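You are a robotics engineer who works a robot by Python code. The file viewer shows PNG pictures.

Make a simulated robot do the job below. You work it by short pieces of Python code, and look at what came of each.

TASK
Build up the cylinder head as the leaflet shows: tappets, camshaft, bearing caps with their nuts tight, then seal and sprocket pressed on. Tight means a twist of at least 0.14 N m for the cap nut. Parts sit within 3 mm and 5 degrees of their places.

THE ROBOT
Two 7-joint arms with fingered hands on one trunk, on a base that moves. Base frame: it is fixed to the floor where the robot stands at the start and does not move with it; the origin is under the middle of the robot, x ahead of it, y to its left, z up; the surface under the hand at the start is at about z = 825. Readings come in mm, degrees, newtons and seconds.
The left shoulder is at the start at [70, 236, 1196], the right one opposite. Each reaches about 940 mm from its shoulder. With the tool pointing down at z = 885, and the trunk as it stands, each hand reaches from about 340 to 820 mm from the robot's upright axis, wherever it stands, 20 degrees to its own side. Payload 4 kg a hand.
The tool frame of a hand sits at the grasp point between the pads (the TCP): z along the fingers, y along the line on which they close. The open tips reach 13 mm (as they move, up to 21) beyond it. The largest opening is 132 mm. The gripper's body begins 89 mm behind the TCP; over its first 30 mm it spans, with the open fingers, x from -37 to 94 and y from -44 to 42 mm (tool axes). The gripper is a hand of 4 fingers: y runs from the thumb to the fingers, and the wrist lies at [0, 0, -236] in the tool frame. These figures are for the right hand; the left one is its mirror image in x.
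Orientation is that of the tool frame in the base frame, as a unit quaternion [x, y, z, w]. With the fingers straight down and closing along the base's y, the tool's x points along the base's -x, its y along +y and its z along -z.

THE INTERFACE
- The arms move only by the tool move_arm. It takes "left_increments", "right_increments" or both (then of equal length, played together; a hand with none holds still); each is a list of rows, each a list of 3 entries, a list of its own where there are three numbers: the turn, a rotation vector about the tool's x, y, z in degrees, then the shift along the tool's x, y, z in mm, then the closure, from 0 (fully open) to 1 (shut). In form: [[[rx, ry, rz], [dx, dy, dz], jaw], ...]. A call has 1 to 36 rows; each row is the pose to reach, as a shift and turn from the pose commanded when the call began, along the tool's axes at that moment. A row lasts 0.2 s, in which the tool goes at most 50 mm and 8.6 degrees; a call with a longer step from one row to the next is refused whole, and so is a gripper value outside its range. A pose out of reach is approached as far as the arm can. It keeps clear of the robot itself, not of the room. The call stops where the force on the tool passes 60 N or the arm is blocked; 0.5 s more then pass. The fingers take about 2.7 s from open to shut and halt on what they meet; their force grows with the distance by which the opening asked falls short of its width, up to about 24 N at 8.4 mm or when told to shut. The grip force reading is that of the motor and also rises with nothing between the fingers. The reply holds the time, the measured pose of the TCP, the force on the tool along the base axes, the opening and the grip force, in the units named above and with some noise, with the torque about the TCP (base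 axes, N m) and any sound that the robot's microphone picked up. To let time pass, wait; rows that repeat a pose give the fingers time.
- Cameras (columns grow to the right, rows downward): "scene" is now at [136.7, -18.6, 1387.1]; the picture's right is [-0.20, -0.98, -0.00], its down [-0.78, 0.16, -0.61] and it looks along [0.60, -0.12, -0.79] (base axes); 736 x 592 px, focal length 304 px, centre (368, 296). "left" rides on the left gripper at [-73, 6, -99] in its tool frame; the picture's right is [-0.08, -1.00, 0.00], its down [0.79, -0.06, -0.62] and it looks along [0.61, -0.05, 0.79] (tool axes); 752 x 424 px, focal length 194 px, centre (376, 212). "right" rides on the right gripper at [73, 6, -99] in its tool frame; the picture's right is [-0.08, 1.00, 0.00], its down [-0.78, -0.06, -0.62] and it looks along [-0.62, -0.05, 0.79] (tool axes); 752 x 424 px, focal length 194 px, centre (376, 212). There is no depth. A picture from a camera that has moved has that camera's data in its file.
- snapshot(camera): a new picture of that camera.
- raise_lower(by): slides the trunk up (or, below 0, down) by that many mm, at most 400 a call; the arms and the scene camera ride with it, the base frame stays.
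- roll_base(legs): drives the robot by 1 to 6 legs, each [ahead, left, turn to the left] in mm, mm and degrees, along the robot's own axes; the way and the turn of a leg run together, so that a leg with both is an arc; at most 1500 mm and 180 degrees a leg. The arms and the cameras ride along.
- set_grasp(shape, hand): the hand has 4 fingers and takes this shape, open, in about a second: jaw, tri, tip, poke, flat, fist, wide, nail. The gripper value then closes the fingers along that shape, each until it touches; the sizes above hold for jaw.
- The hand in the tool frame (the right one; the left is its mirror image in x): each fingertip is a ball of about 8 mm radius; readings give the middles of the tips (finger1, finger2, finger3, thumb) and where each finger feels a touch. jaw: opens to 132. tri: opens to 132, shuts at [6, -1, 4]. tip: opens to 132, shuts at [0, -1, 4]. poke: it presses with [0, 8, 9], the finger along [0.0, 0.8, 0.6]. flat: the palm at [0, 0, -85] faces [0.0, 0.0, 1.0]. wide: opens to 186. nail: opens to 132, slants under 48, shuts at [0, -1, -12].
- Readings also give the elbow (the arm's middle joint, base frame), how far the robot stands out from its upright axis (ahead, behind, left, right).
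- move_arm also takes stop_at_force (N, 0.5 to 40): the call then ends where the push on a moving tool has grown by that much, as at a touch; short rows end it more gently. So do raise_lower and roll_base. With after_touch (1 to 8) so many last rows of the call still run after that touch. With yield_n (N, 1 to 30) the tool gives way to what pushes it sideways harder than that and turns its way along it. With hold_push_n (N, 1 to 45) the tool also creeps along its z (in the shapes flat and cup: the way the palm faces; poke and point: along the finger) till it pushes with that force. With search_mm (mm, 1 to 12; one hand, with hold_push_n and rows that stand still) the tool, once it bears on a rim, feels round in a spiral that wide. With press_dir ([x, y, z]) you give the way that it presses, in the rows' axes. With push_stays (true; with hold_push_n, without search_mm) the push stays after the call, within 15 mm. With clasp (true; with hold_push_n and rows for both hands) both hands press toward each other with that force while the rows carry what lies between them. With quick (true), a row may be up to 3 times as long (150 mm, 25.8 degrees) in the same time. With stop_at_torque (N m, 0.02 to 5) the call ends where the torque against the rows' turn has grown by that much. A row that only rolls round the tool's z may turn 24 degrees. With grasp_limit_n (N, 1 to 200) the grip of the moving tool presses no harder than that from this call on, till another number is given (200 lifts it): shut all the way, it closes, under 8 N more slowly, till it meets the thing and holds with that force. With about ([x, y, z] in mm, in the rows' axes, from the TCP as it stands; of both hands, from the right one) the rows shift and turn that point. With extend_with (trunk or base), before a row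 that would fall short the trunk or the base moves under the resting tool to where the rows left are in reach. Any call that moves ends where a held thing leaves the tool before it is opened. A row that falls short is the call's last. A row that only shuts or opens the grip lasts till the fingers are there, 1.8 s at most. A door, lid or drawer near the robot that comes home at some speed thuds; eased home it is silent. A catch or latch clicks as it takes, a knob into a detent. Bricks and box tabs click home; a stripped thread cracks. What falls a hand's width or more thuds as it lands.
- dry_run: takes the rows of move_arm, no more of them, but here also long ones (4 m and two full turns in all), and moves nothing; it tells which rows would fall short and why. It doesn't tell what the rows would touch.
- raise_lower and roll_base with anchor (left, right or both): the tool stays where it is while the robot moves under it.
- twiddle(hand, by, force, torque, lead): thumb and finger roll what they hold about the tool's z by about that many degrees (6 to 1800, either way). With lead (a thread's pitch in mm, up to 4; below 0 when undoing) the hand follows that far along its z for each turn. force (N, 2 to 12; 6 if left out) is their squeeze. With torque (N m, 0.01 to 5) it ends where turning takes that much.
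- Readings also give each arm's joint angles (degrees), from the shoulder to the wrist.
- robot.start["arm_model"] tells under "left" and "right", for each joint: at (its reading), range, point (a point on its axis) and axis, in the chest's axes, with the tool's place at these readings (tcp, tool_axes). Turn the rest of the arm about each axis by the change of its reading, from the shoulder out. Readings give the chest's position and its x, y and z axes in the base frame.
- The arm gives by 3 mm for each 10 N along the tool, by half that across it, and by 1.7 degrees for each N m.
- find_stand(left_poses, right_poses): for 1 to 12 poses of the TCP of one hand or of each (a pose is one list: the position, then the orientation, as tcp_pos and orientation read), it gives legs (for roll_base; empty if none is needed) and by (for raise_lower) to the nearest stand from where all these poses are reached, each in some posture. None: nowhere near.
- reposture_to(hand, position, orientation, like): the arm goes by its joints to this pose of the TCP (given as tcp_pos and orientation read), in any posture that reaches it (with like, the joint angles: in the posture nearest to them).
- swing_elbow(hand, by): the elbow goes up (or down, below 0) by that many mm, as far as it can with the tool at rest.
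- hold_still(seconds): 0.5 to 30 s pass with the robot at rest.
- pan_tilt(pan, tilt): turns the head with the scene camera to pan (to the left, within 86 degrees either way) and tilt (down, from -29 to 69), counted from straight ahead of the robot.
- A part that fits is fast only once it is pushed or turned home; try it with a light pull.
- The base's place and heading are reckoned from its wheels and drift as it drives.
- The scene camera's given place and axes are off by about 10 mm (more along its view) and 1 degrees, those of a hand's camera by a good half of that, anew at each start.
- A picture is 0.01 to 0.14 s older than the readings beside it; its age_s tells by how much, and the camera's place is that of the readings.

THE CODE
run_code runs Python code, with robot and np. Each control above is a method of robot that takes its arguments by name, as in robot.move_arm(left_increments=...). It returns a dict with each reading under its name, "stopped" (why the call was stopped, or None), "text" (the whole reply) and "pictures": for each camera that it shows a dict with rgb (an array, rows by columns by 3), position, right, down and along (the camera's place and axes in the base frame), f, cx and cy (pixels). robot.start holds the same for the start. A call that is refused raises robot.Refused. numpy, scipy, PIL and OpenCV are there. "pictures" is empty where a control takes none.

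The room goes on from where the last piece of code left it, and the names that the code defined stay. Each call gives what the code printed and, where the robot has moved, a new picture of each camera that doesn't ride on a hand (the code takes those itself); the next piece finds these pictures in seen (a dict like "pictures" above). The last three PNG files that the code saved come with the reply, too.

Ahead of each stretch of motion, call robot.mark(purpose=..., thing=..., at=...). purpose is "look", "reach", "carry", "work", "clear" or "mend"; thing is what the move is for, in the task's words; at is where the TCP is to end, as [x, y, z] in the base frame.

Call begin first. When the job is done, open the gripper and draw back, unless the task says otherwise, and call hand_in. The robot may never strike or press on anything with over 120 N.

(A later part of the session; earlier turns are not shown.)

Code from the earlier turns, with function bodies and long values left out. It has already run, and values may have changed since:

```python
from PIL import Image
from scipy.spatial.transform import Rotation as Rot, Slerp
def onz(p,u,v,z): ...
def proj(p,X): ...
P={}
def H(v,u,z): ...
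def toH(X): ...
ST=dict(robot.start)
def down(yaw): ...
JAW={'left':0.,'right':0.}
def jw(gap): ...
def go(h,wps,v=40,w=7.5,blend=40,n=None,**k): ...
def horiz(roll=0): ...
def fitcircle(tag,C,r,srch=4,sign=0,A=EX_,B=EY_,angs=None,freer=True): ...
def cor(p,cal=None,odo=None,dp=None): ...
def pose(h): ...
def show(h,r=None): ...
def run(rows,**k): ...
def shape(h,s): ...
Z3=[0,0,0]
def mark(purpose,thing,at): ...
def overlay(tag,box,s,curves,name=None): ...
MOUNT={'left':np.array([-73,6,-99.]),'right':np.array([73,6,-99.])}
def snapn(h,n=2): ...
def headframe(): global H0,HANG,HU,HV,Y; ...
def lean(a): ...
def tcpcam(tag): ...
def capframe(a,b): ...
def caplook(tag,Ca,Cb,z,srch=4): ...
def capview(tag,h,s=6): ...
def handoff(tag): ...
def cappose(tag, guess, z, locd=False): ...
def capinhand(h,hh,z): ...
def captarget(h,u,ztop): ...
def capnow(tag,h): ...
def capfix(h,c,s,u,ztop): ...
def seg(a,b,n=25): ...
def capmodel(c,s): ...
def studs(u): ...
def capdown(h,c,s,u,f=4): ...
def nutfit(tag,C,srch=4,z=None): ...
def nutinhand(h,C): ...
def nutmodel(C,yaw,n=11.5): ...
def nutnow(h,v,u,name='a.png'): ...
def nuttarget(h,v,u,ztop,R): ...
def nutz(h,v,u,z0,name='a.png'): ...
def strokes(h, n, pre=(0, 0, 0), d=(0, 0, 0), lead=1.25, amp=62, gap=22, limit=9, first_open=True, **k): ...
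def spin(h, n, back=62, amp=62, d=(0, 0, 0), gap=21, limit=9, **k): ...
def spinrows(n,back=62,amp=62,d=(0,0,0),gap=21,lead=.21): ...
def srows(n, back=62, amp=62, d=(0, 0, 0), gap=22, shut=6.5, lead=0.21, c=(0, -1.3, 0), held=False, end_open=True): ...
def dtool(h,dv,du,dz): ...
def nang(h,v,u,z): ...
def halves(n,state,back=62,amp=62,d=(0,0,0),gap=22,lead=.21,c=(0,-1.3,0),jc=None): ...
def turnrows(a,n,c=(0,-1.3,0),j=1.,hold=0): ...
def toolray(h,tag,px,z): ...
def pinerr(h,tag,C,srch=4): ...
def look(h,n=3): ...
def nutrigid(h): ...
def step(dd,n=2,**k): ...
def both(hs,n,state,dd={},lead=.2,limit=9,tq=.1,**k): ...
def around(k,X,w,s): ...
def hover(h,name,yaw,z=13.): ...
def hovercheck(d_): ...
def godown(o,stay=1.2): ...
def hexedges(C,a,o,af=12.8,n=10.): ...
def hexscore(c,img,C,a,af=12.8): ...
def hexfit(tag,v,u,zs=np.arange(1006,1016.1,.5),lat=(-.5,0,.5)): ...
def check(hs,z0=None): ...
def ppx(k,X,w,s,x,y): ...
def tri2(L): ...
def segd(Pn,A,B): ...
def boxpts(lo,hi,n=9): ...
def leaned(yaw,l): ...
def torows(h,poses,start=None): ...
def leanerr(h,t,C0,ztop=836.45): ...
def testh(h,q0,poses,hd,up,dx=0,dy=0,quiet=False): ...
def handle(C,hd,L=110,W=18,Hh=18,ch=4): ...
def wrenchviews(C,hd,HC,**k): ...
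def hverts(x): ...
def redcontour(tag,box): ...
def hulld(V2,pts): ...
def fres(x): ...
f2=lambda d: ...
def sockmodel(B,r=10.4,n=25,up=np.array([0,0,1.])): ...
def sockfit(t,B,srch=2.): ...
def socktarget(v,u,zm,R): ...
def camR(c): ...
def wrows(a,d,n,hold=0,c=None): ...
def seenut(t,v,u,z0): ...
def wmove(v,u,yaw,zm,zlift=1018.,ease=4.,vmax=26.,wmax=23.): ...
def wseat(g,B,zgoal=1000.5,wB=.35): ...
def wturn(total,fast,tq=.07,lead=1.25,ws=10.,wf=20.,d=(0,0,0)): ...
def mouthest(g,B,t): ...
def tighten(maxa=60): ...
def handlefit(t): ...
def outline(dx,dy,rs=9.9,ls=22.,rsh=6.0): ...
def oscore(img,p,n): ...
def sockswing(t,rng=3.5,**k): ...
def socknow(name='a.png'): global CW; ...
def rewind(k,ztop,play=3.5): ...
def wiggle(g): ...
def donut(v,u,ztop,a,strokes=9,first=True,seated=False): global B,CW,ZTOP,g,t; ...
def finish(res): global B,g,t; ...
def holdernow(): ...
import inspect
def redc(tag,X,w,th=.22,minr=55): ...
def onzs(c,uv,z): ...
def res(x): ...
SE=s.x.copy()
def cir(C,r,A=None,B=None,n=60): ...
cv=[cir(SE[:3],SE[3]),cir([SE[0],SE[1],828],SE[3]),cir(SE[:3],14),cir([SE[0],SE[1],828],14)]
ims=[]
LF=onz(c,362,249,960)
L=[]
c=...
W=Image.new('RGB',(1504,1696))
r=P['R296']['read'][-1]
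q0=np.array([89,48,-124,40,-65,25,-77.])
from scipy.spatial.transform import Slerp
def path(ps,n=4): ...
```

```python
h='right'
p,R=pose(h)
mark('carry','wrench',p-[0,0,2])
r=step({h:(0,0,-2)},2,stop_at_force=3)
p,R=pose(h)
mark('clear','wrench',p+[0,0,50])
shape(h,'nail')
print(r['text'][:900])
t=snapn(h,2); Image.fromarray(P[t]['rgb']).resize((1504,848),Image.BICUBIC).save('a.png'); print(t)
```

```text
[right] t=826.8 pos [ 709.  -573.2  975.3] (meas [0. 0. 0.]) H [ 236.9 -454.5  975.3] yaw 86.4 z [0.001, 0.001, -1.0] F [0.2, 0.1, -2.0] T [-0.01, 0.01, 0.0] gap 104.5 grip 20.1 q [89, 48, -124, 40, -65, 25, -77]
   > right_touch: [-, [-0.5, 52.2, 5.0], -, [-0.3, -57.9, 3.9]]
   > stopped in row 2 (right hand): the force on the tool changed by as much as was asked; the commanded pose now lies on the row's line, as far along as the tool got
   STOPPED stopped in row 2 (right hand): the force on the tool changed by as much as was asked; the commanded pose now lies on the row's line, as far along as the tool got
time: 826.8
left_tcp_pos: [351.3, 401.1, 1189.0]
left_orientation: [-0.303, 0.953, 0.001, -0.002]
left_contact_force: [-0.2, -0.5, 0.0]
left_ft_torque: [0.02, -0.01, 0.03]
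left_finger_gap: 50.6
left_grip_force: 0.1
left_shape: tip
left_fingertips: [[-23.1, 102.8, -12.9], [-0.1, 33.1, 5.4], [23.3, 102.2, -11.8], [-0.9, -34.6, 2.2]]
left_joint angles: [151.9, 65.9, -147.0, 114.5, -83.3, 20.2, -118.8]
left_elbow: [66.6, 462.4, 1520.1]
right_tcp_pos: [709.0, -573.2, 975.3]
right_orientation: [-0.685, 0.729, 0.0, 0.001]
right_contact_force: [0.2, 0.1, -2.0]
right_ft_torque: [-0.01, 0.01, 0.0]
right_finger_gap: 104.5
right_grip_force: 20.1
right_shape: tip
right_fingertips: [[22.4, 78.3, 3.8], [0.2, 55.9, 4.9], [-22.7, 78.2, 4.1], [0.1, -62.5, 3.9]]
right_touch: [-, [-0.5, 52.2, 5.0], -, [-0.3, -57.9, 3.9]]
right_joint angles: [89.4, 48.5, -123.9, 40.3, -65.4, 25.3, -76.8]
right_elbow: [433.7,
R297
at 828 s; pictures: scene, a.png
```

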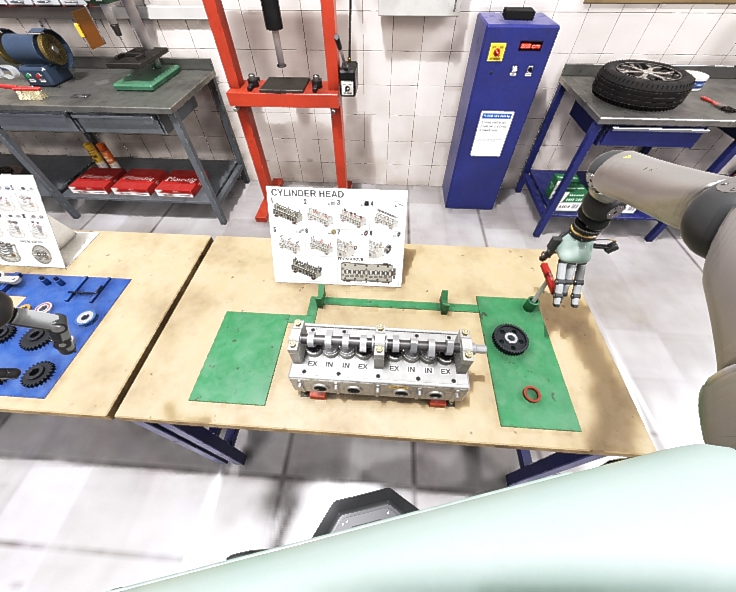

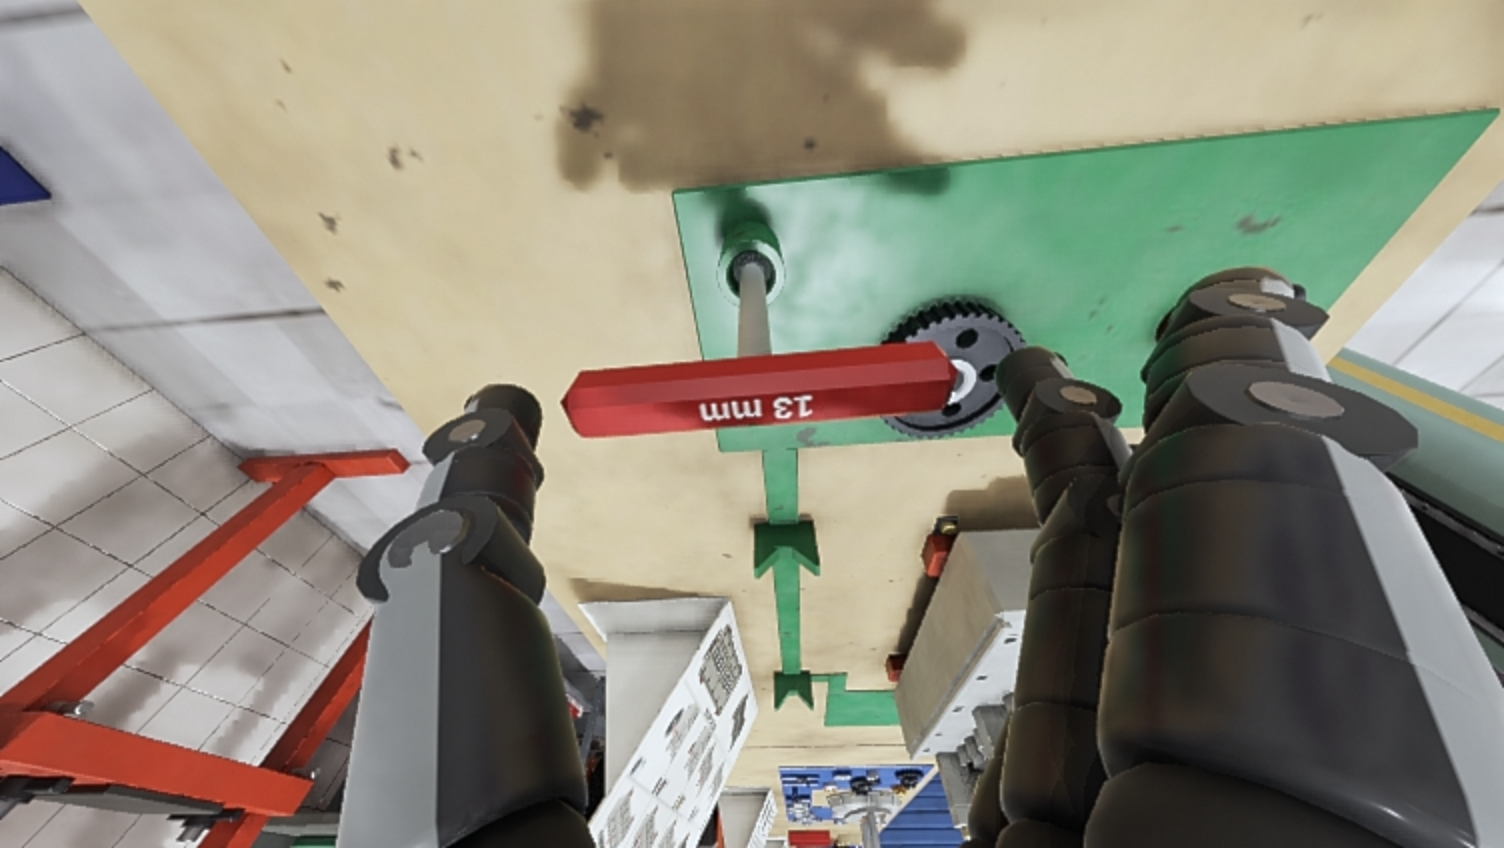

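```python
p,R=pose(h)
tgt=np.array([439.2,-492.2,860.])
mark('reach','seal',tgt)
r=go(h,[(p+[0,0,55],None,0.),(np.array([560,-530,1018.]),down(86.4),jw(90)),(tgt+[0,0,45],down(86.4),jw(50)),(tgt,down(86.4),jw(50))],v=40,blend=30)
print([l for l in r['text'].split('\n') if l.startswith('right_finger')])
t=look(h,3); Image.fromarray(P[t]['rgb']).resize((1504,848),Image.BICUBIC).save('a.png'); print(t,tcpcam(t))
```

```text
[right] t=831.8 pos [ 438.6 -493.1  860.5] (meas [-0.6 -0.9  0.4]) H [ -37.9 -391.3  860.5] yaw 86.4 z [0.001, -0.0, -1.0] F [0.7, 0.1, 0.0] T [-0.01, 0.0, -0.06] gap 49.9 grip 0.1 q [81, 81, -125, 108, -47, -14, -52]
['right_finger_gap: 49.9', 'right_fingertips: [[23.2, 100.1, -10.3], [0.1, 33.3, -10.0], [-23.5, 102.0, -10.3], [-0.2, -34.2, -10.8]]']
R298 [ 440.  -493.2  859.2]
at 832 s; pictures: scene, a.png
```

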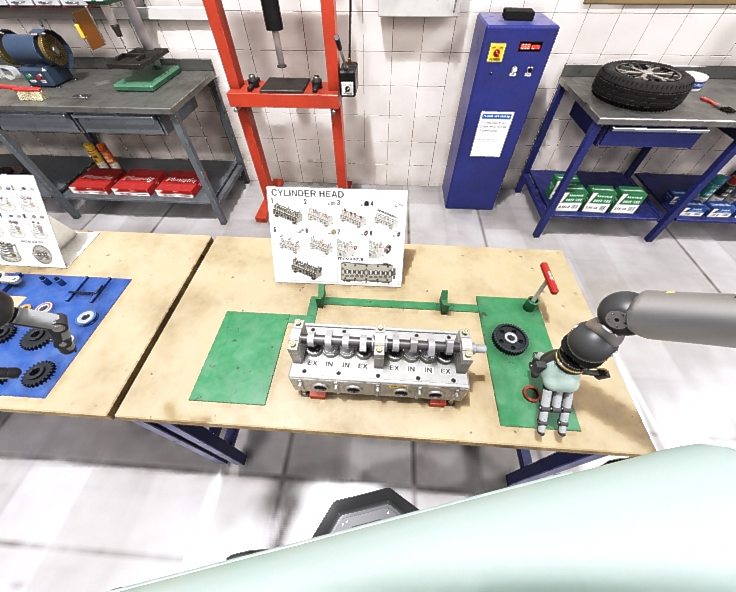

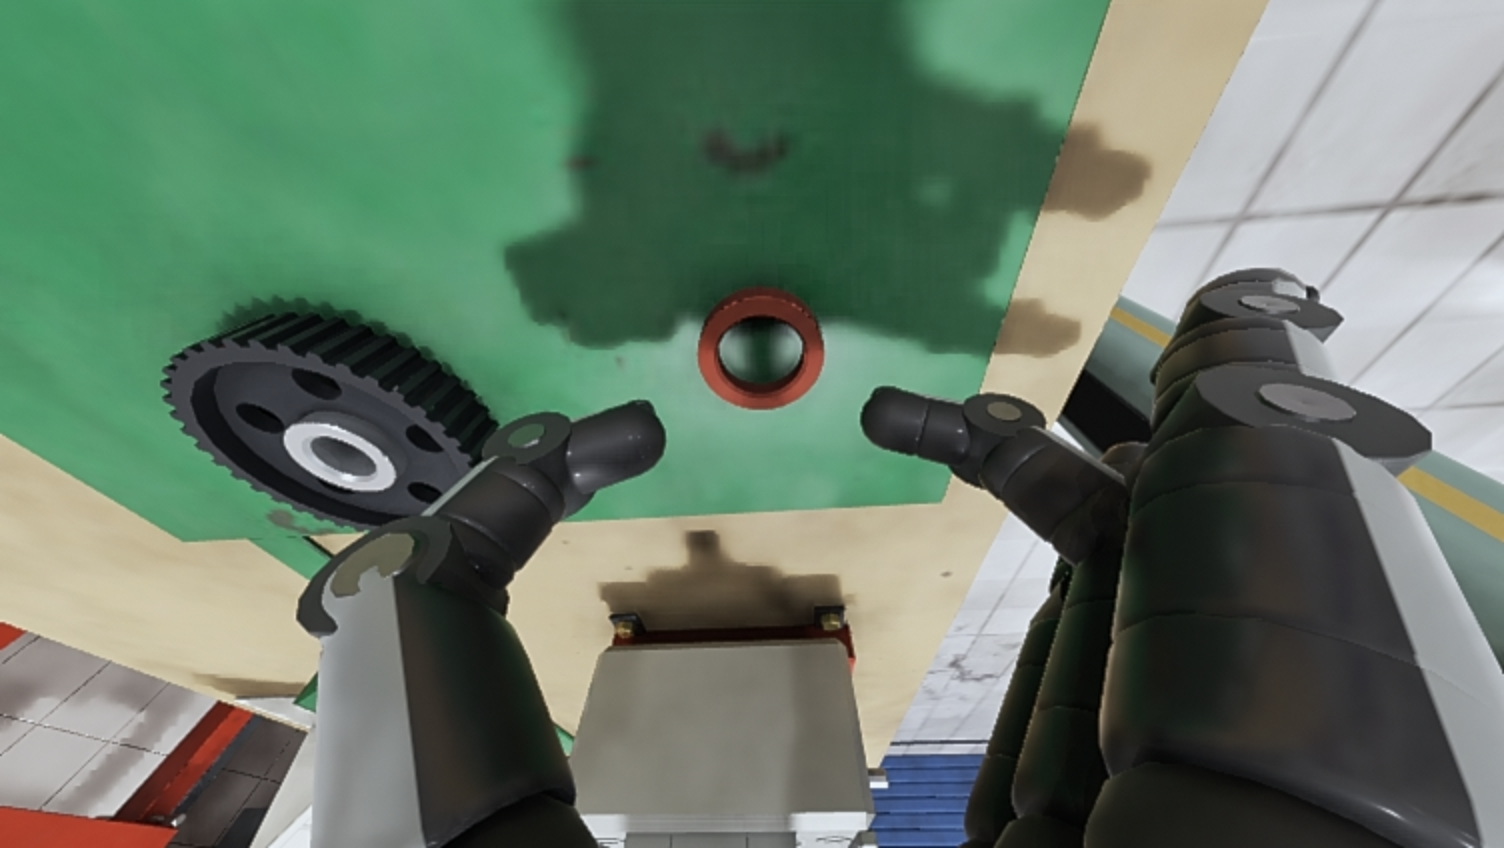

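```python
def sealfit(tag,C0,th=.1,minr=90):
    c=cor(P[tag])
    C1,r1,e1,m1=fitcircle(tag,C0,20.6,3,0,angs=np.concatenate([np.arange(0,190,6)])-3.6-5,freer=True)
    return C1,r1,e1,m1
for z in (835.4,836.4):
    print(sealfit(t,[439,-492,z]))
    print(fitcircle(t,[439,-492,z],14.7,3,0,angs=np.arange(0,360,6)))
cv=[cir(SE[:3],SE[3]),cir([SE[0],SE[1],828.4],SE[3]),cir(SE[:3],14.3),cir([SE[0],SE[1],828.4],14.3)]
overlay(t,(300,130,470,240),8,cv,'a.png')
for px in [(645/2,423/2),(885/2,415/2)]: print(toolray(h,t,px,-12.5))
```

```text
(array([ 439.9, -491. ,  835.4]), np.float64(20.884547924208384), 0.08513099898195783, 79.2902210576506)
(array([ 439.9, -491.7,  835.4]), np.float64(14.196539663418799), 0.2892182801535517, 64.93679463082307)
(array([ 439.9, -491.6,  836.4]), np.float64(20.701583528915357), 0.08416879462564551, 79.98535622679589)
(array([ 439.9, -492.3,  836.4]), np.float64(14.10422795997166), 0.29163546129222406, 64.90880987449692)
[  7.1 -29.9 -12.5]
[  4.5  37.7 -12.5]
at 832 s; pictures: a.png
```

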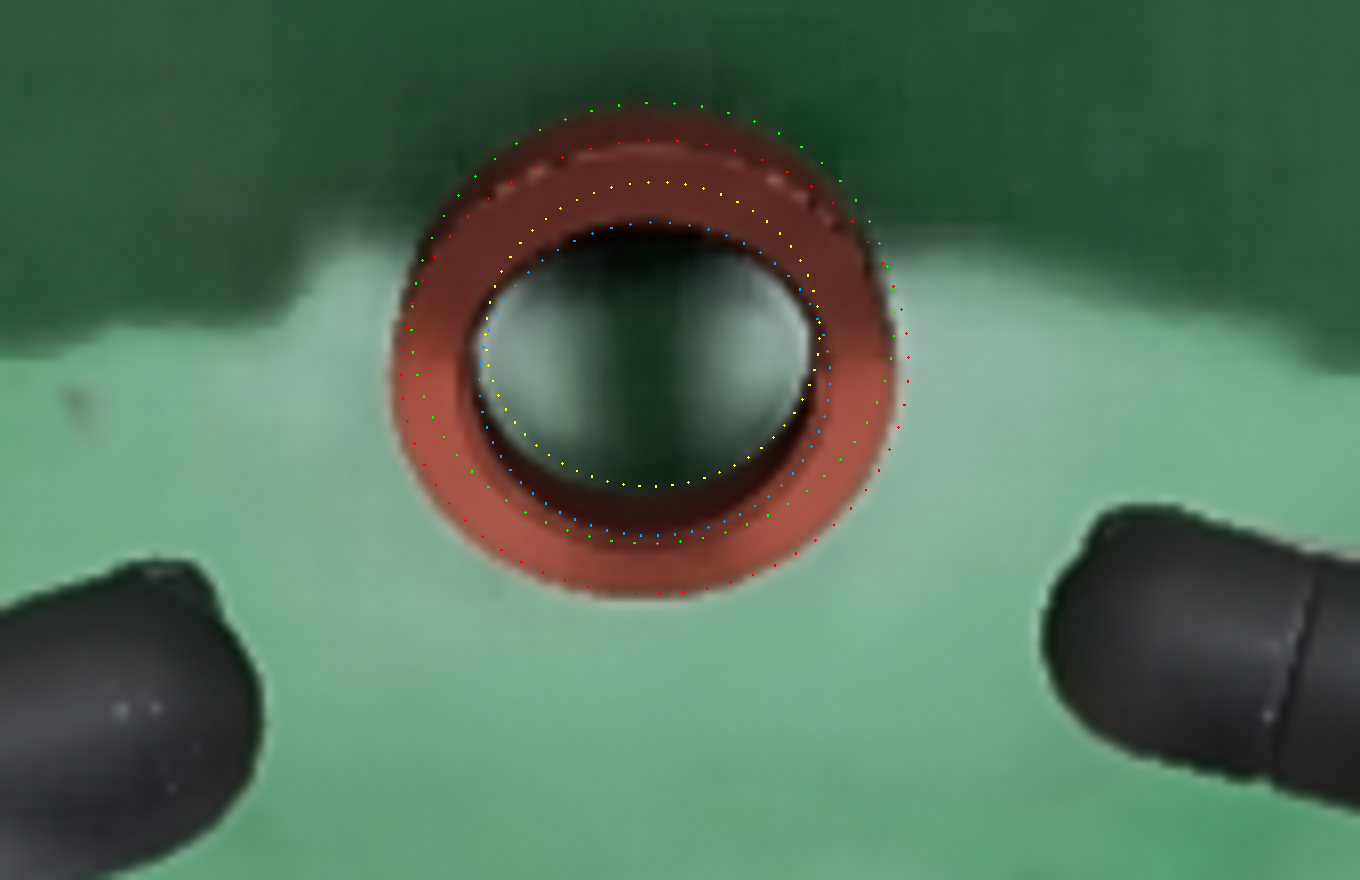

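```python
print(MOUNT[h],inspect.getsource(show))
c=cor(P[t]);R=pose(h)[1];T0=tcpcam(t)
for px in [(300+140/8-.5,130+705/8-.5),(300+1152/8-.5,130+630/8-.5)]: print(toolray(h,t,px,-12.5),toolray(h,t,px,-10),toolray(h,t,px,-8))
def ballc(X,r):
    n=X-c['position'];n/=np.linalg.norm(n);a=np.cross(n,[0,0,1]);a/=np.linalg.norm(a);b=np.cross(n,a);return cir(X,r,a,b,40)
cv=[ballc(T0+R.apply([0.1-1,33.3-.9,-10-2.5]),8.4),ballc(T0+R.apply([-.2-1,-34.2-.9,-10.8-2.5]),10)]
overlay(t,(280,150,490,260),7,cv,'a.png')
```

```text
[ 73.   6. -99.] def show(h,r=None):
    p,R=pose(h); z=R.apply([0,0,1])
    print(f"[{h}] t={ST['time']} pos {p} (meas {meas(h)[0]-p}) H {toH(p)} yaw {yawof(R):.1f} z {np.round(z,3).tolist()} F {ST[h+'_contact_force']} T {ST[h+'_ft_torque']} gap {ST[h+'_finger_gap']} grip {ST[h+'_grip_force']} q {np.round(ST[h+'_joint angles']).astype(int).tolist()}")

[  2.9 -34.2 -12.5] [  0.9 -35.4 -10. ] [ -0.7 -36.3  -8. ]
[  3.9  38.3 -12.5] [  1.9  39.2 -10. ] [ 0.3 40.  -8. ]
at 832 s; pictures: a.png
```

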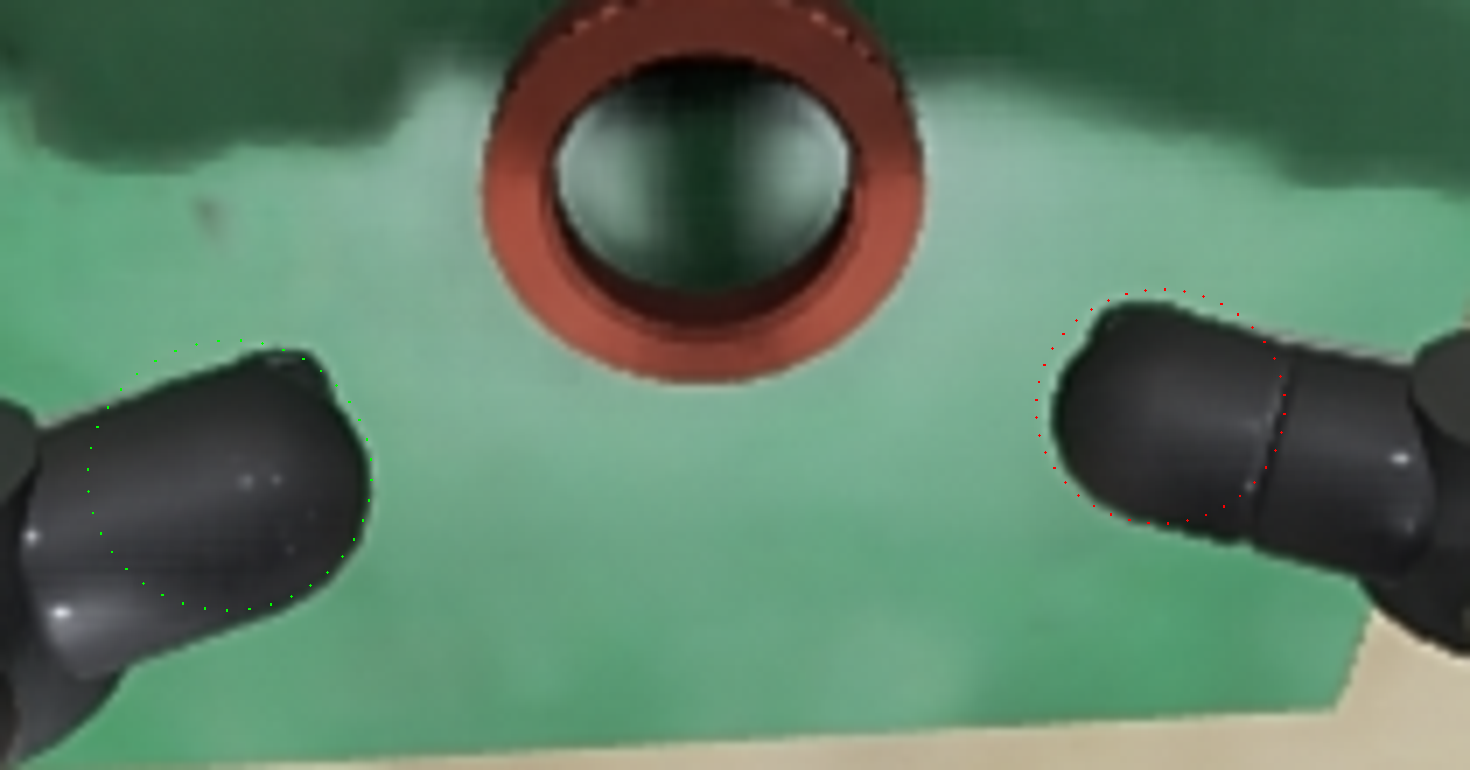

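```python
p,R=pose(h)
tgt=np.array([p[0]-1.2,p[1]+.2,833.])
mark('reach','seal',tgt)
r=go(h,[(tgt,down(86.4),None)],v=12)
t=look(h,3); T0=tcpcam(t);R=pose(h)[1];c=cor(P[t]);print(t,T0)
print(sealfit(t,[439.9,-491.6,836.4]),fitcircle(t,[439.9,-492,836.4],14.3,3,0,angs=np.arange(0,360,6)))
tp=np.array(ST['right_fingertips']);print(tp)
cv=[ballc(T0+R.apply(tp[1]+[-1,-.9,-2.5]),8.4),ballc(T0+R.apply(tp[3]+[-1,-.9,-2.5]),10),cir([439.9,-491.8,836.4],20.7)]
print(T0+R.apply((tp[1]+tp[3])/2+[-1.2,-.9,-2.5]))
overlay(t,(280,140,490,260),7,cv,'a.png')
```

```text
[right] t=832.8 pos [ 438.  -492.8  832.5] (meas [ 0.5  0.1 -0.5]) H [ -38.6 -391.   832.5] yaw 86.4 z [0.0, 0.001, -1.0] F [0.2, -0.4, -0.1] T [0.01, 0.0, 0.01] gap 50.0 grip 0.1 q [76, 78, -126, 104, -42, -14, -53]
R299 [ 439.4 -491.4  831.8]
(array([ 439.9, -490.6,  836.4]), np.float64(20.91236238282249), 0.06970526040711517, 85.92107523040964) (array([ 439.9, -491.3,  836.4]), np.float64(14.299981854031863), 0.31726907854042946, 58.76147332736641)
[[ 23.2 100.1 -10.3]
 [  0.1  33.3 -10. ]
 [-23.2 100.9 -11.4]
 [ -0.2 -34.2 -10.8]]
[ 440.8 -490.2  844.7]
at 833 s; pictures: scene, a.png
```

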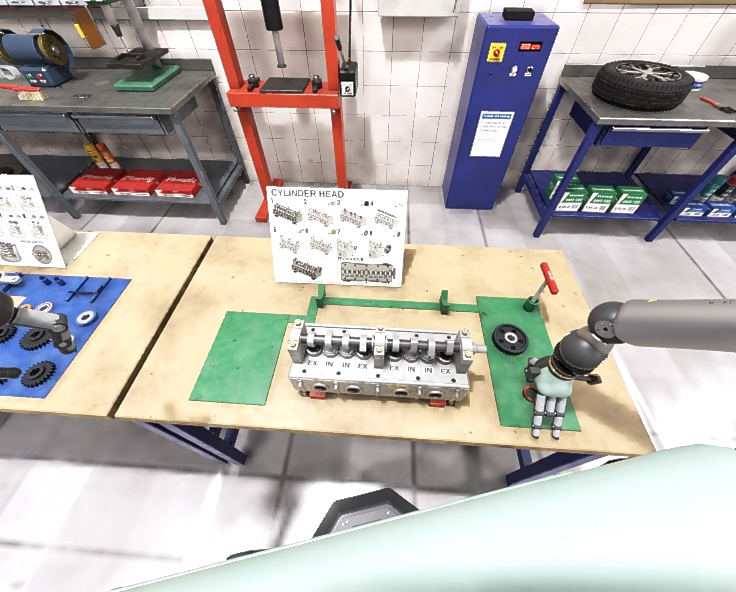

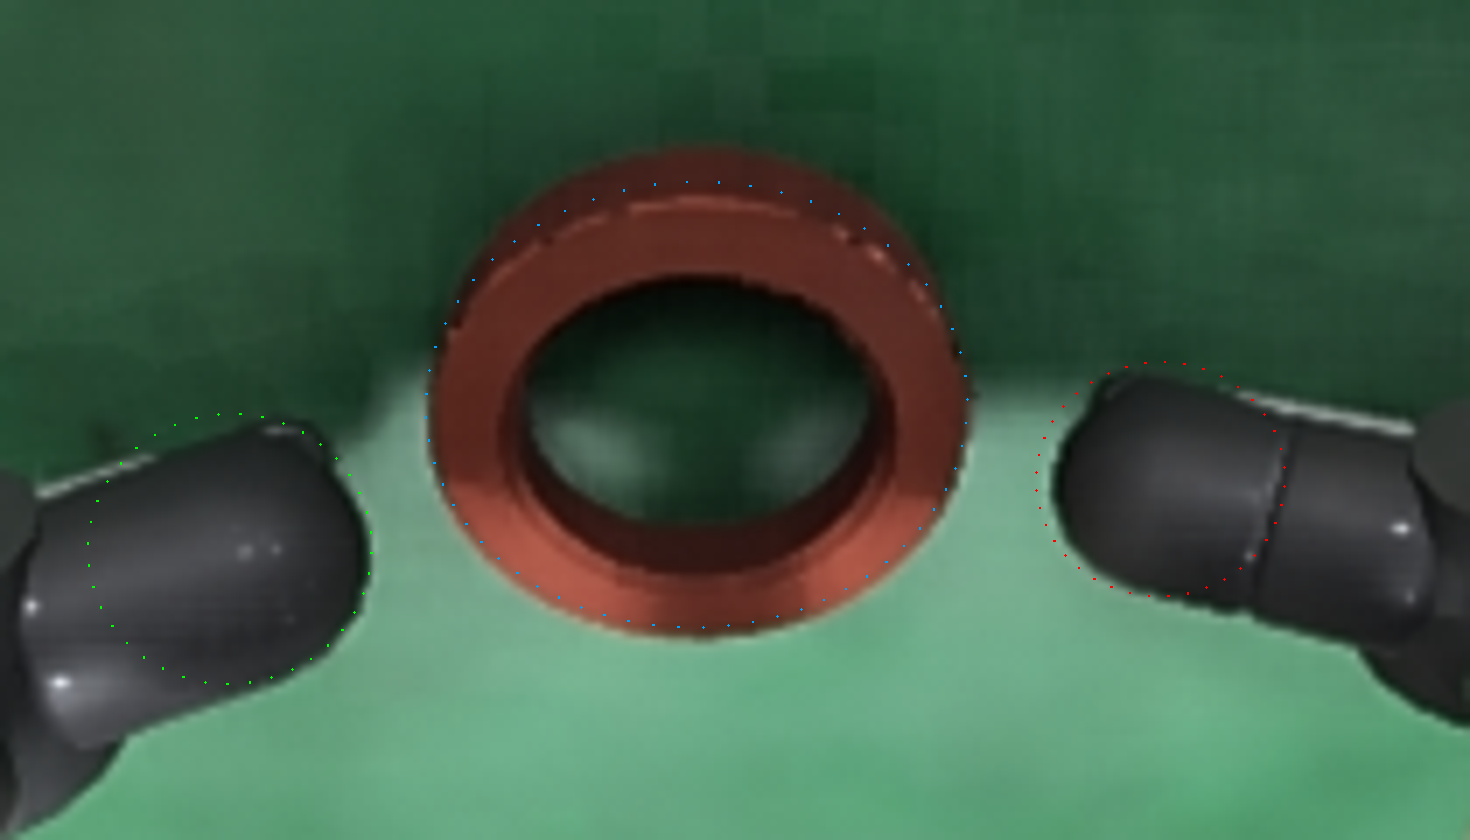

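```python
p,R=pose(h)
mark('reach','seal',[p[0]-.6,p[1]-.2,826])
r=run({h:[[Z3,[0.2,.6,4.],JAW[h]],[Z3,[0.2,.6,4.],JAW[h]],[Z3,[0.2,.6,4.],JAW[h]]]},hold_push_n=3)
print(ST['right_fingertips'],ST.get('right_touch'))
t=look(h,2); T0=tcpcam(t);R=pose(h)[1];c=cor(P[t]);print(t,T0)
print(sealfit(t,[439.9,-491.,836.4]))
tp=np.array(ST['right_fingertips']);print(T0+R.apply((tp[1]+tp[3])/2+[-1.2,-.9,-2.5]))
overlay(t,(280,140,490,260),7,[],'a.png')
```

```text
[right] t=833.9 pos [ 437.2 -492.4  826.2] (meas [0. 0. 0.]) H [ -39.3 -390.7  826.2] yaw 86.4 z [0.003, 0.003, -1.0] F [0.6, -0.6, 0.3] T [0.0, 0.0, 0.02] gap 50.0 grip 0.0 q [76, 77, -126, 104, -41, -14, -53]
   > left_mean force: [-0.06, -0.07, -0.09]
   > right_mean force: [0.08, -0.11, 0.04]
[[23.2, 100.1, -10.3], [0.1, 33.3, -10.0], [-23.2, 100.9, -11.4], [-0.2, -34.2, -10.8]] [None, [-0.5, 52.2, 5.0], None, [-0.3, -57.9, 3.9]]
R300 [ 436.5 -492.8  825.9]
(array([ 437.9, -491.4,  836.4]), np.float64(20.93941356253479), 0.07879416846986763, 77.09284389384597)
[ 437.9 -491.7  838.8]
at 834 s; pictures: scene, a.png
```

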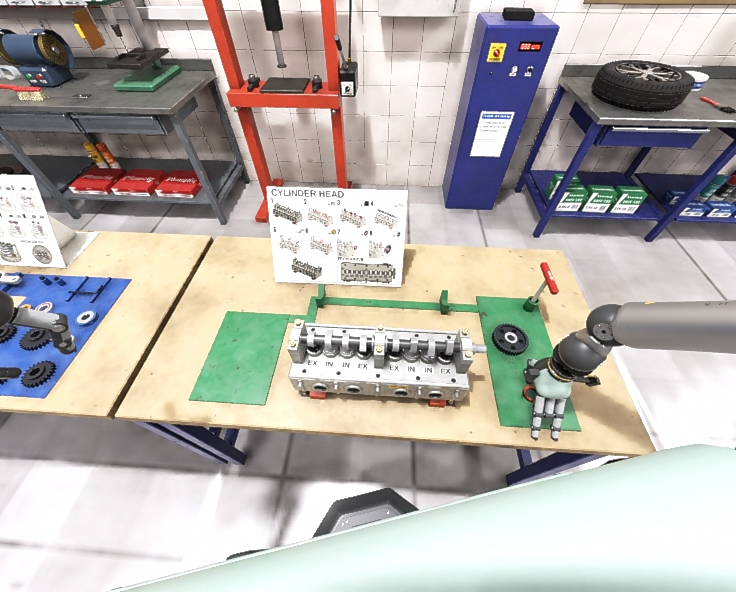

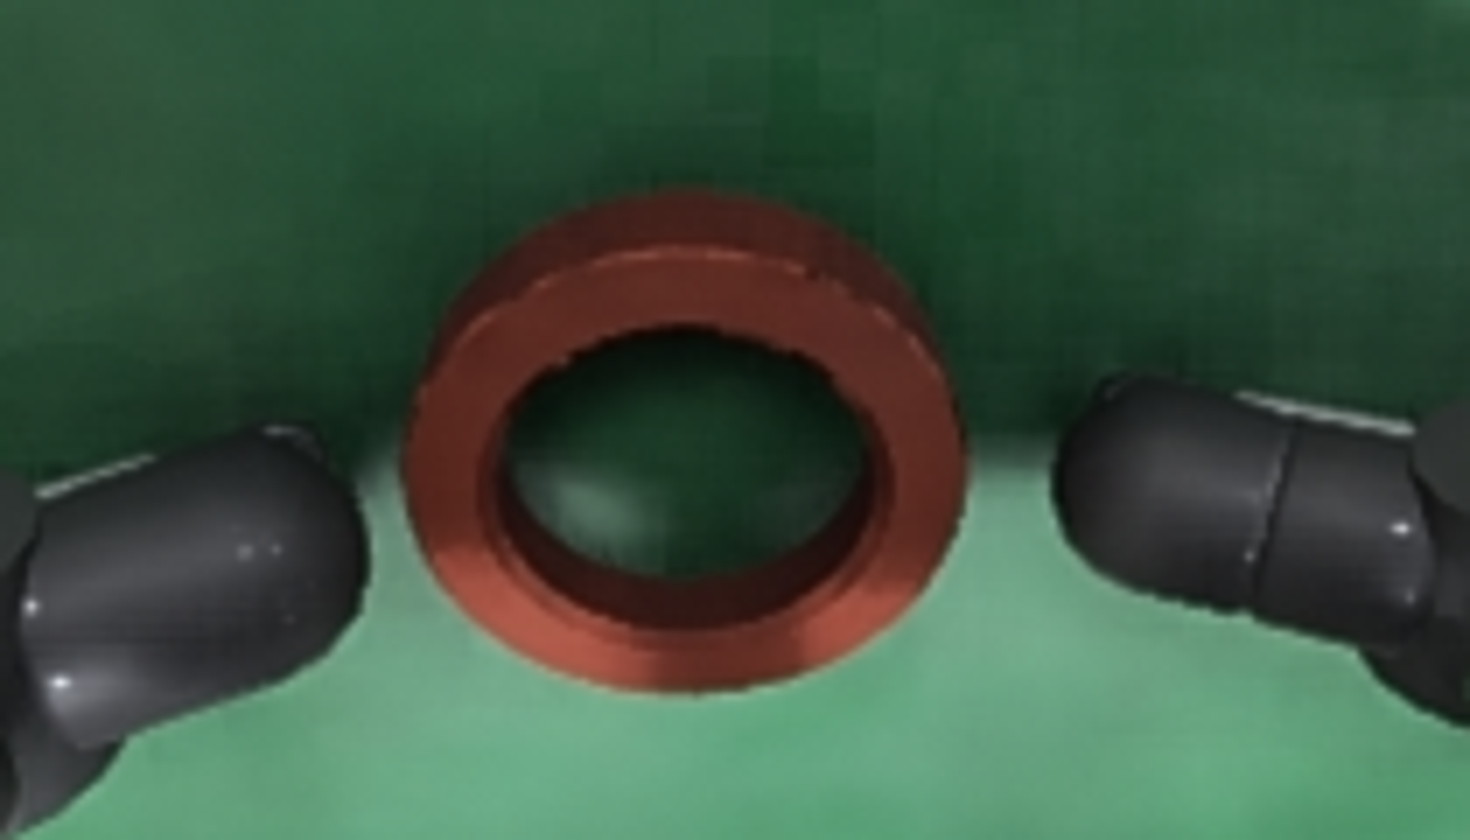

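```python
j=JAW[h]
r=run({h:[[Z3,[0,0,1.],j]]*3+[[Z3,[0,0,1.],1.]]*2},hold_push_n=3,grasp_limit_n=6)
print([l for l in r['text'].split('\n') if l.startswith('right_fingertips') or 'touch' in l])
t=look(h,2); T0=tcpcam(t);R=pose(h)[1];c=cor(P[t]);print(t,T0)
print(sealfit(t,[438.5,-491.,836.4]))
tp=np.array(ST['right_fingertips']);print(T0+R.apply((tp[1]+tp[3])/2+[-1.2,-.9,-2.5]))
overlay(t,(280,140,490,260),7,[],'a.png')
```

```text
[right] t=835.4 pos [ 436.6 -491.9  824.3] (meas [0. 0. 0.]) H [ -40.  -390.2  824.3] yaw 86.4 z [0.003, 0.003, -1.0] F [-0.7, -0.7, 2.0] T [-0.01, 0.0, -0.03] gap 37.1 grip 6.6 q [75, 76, -126, 103, -40, -14, -53]
   > left_mean force: [-0.04, -0.17, 0.05]
   > right_mean force: [0.24, -0.29, 1.51]
   > right_touch: [-, [0.0, 20.0, -7.9], -, [0.8, -21.3, -10.1]]
['right_fingertips: [[22.7, 103.3, -12.1], [-0.5, 25.7, -10.2], [-23.2, 100.9, -11.4], [0.0, -29.0, -11.9]]', 'right_touch: [-, [0.0, 20.0, -7.9], -, [0.8, -21.3, -10.1]]']
R301 [ 437.9 -490.4  822.3]
(array([ 437.6, -489.1,  836.4]), np.float64(20.622216934940237), 0.11397797850449465, 69.50870479494466)
[ 440.5 -489.2  835.9]
at 835 s; pictures: scene, a.png
```

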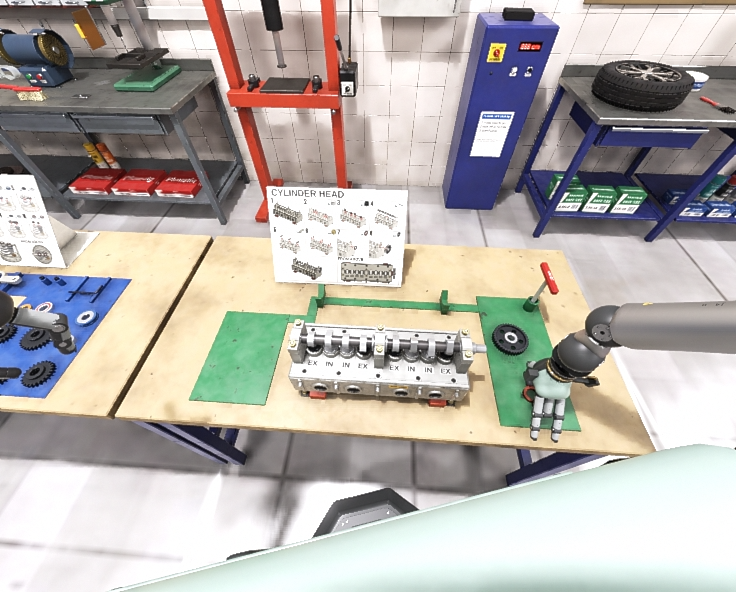

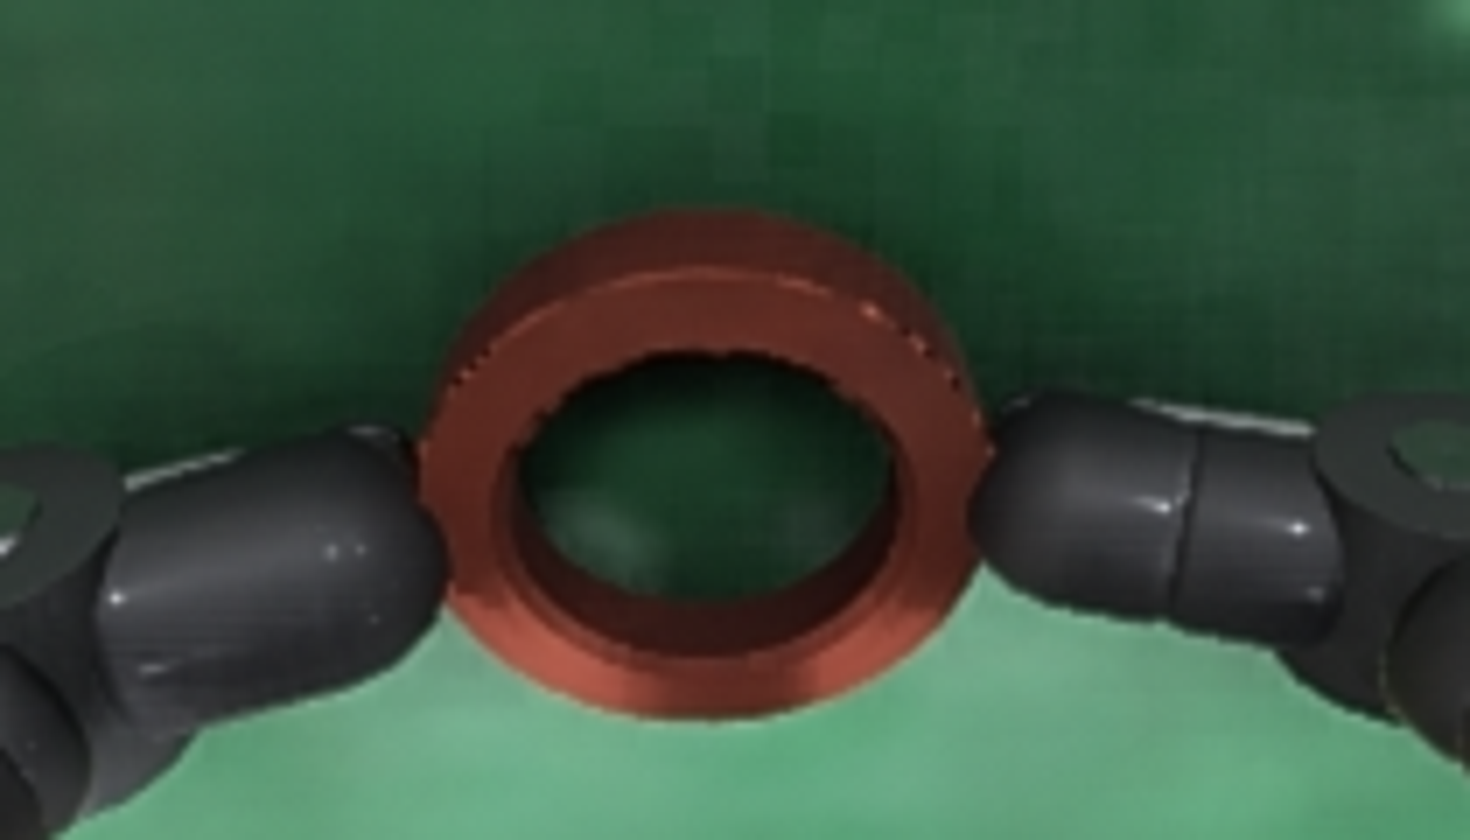

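```python
p,R=pose(h)
mark('carry','seal',H(0,-202,980.5))
r=run({h:[[Z3,[0,0,-d],1.] for d in (3,9,17,25)]})
print([l for l in r['text'].split('\n') if l.startswith('right_fingertips') or 'touch' in l])
t=look(h,2); T0=tcpcam(t);R=pose(h)[1];c=cor(P[t]);print(t,T0)
overlay(t,(280,140,490,260),7,[],'a.png')
```

```text
[right] t=836.7 pos [ 436.  -492.7  849. ] (meas [-0.6 -0.7 -0.3]) H [ -40.5 -391.   849. ] yaw 86.4 z [0.003, 0.003, -1.0] F [0.4, -0.2, 0.2] T [0.03, -0.02, -0.01] gap 36.4 grip 5.6 q [73, 80, -119, 106, -46, -14, -53]
   > right_touch: [-, [-0.3, 19.9, -11.1], -, [-0.1, -20.7, -12.9]]
['right_fingertips: [[23.5, 78.8, 3.5], [-0.1, 26.1, -11.3], [-22.8, 79.1, 2.8], [0.2, -27.5, -12.2]]', 'right_touch: [-, [-0.3, 19.9, -11.1], -, [-0.1, -20.7, -12.9]]']
R302 [ 438.7 -492.   847. ]
at 837 s; pictures: scene, a.png
```

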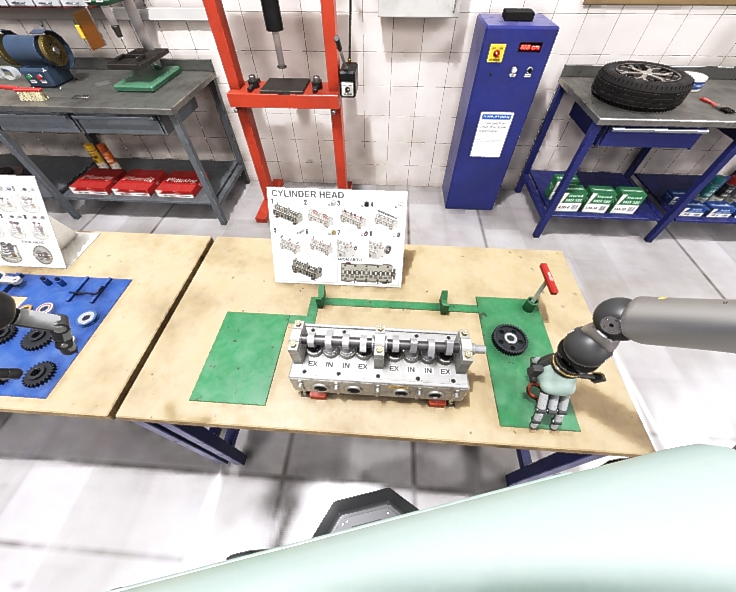

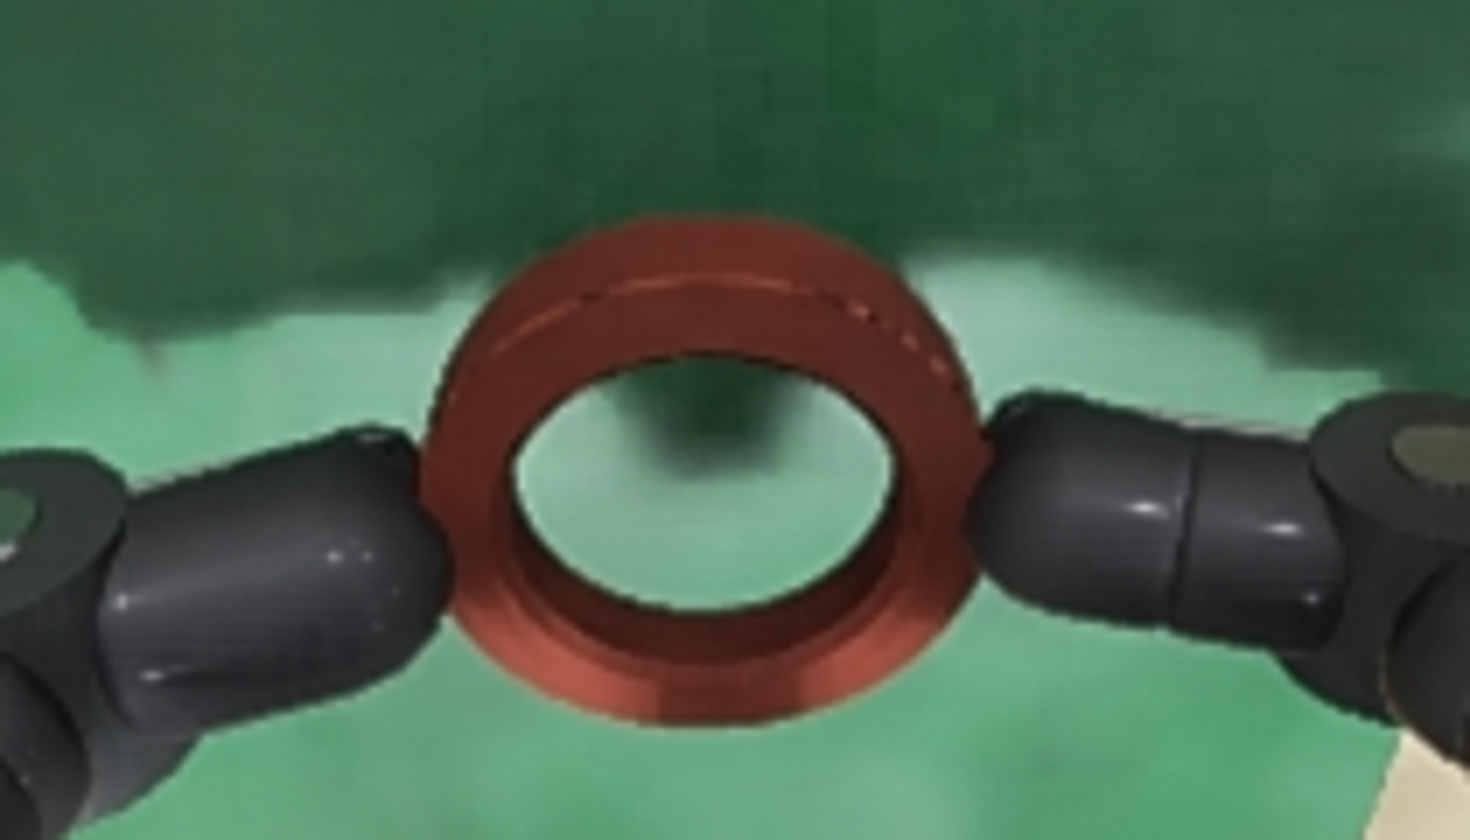

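```python
tSeal0=t
mark('carry','seal',H(0,-202,980.5))
r=go(h,[(H(-25,-365,915),down(86.4)*Rot.from_euler('y',-35,degrees=True),None),(H(0,-295,980.5),horiz(-90),None),(H(0,-252,980.5),horiz(-90),None)],v=25,w=6.5,blend=35)
print([l for l in r['text'].split('\n') if l.startswith('right_fingertips') or 'touch' in l])
t=look(h,3); T0=tcpcam(t);R=pose(h)[1];c=cor(P[t]);print(t,toH(T0))
Image.fromarray(P[t]['rgb']).resize((1504,848),Image.BICUBIC).save('b.png')
overlay(t,(280,100,490,260),7,[],'a.png')
```

```text
[right] t=840.7 pos [ 484.5 -356.5  978.7] (meas [-0.6 -0.  -1.8]) H [  -0.6 -252.1  978.7] yaw 86.4 z [0.062, 0.998, -0.001] F [0.2, -0.4, -0.4] T [-0.02, -0.01, 0.0] gap 36.3 grip 6.4 q [21, 68, -82, 69, 51, 76, -12]
   > right_touch: [-, [0.3, 19.5, -10.9], -, [0.0, -21.2, -11.6]]
['right_fingertips: [[23.5, 78.8, 3.5], [0.3, 24.2, -11.2], [-23.1, 78.7, 4.0], [0.2, -27.5, -12.2]]', 'right_touch: [-, [0.3, 19.5, -10.9], -, [0.0, -21.2, -11.6]]']
R303 [   0.9 -250.8  978.1]
at 841 s; pictures: scene, b.png, a.png
```

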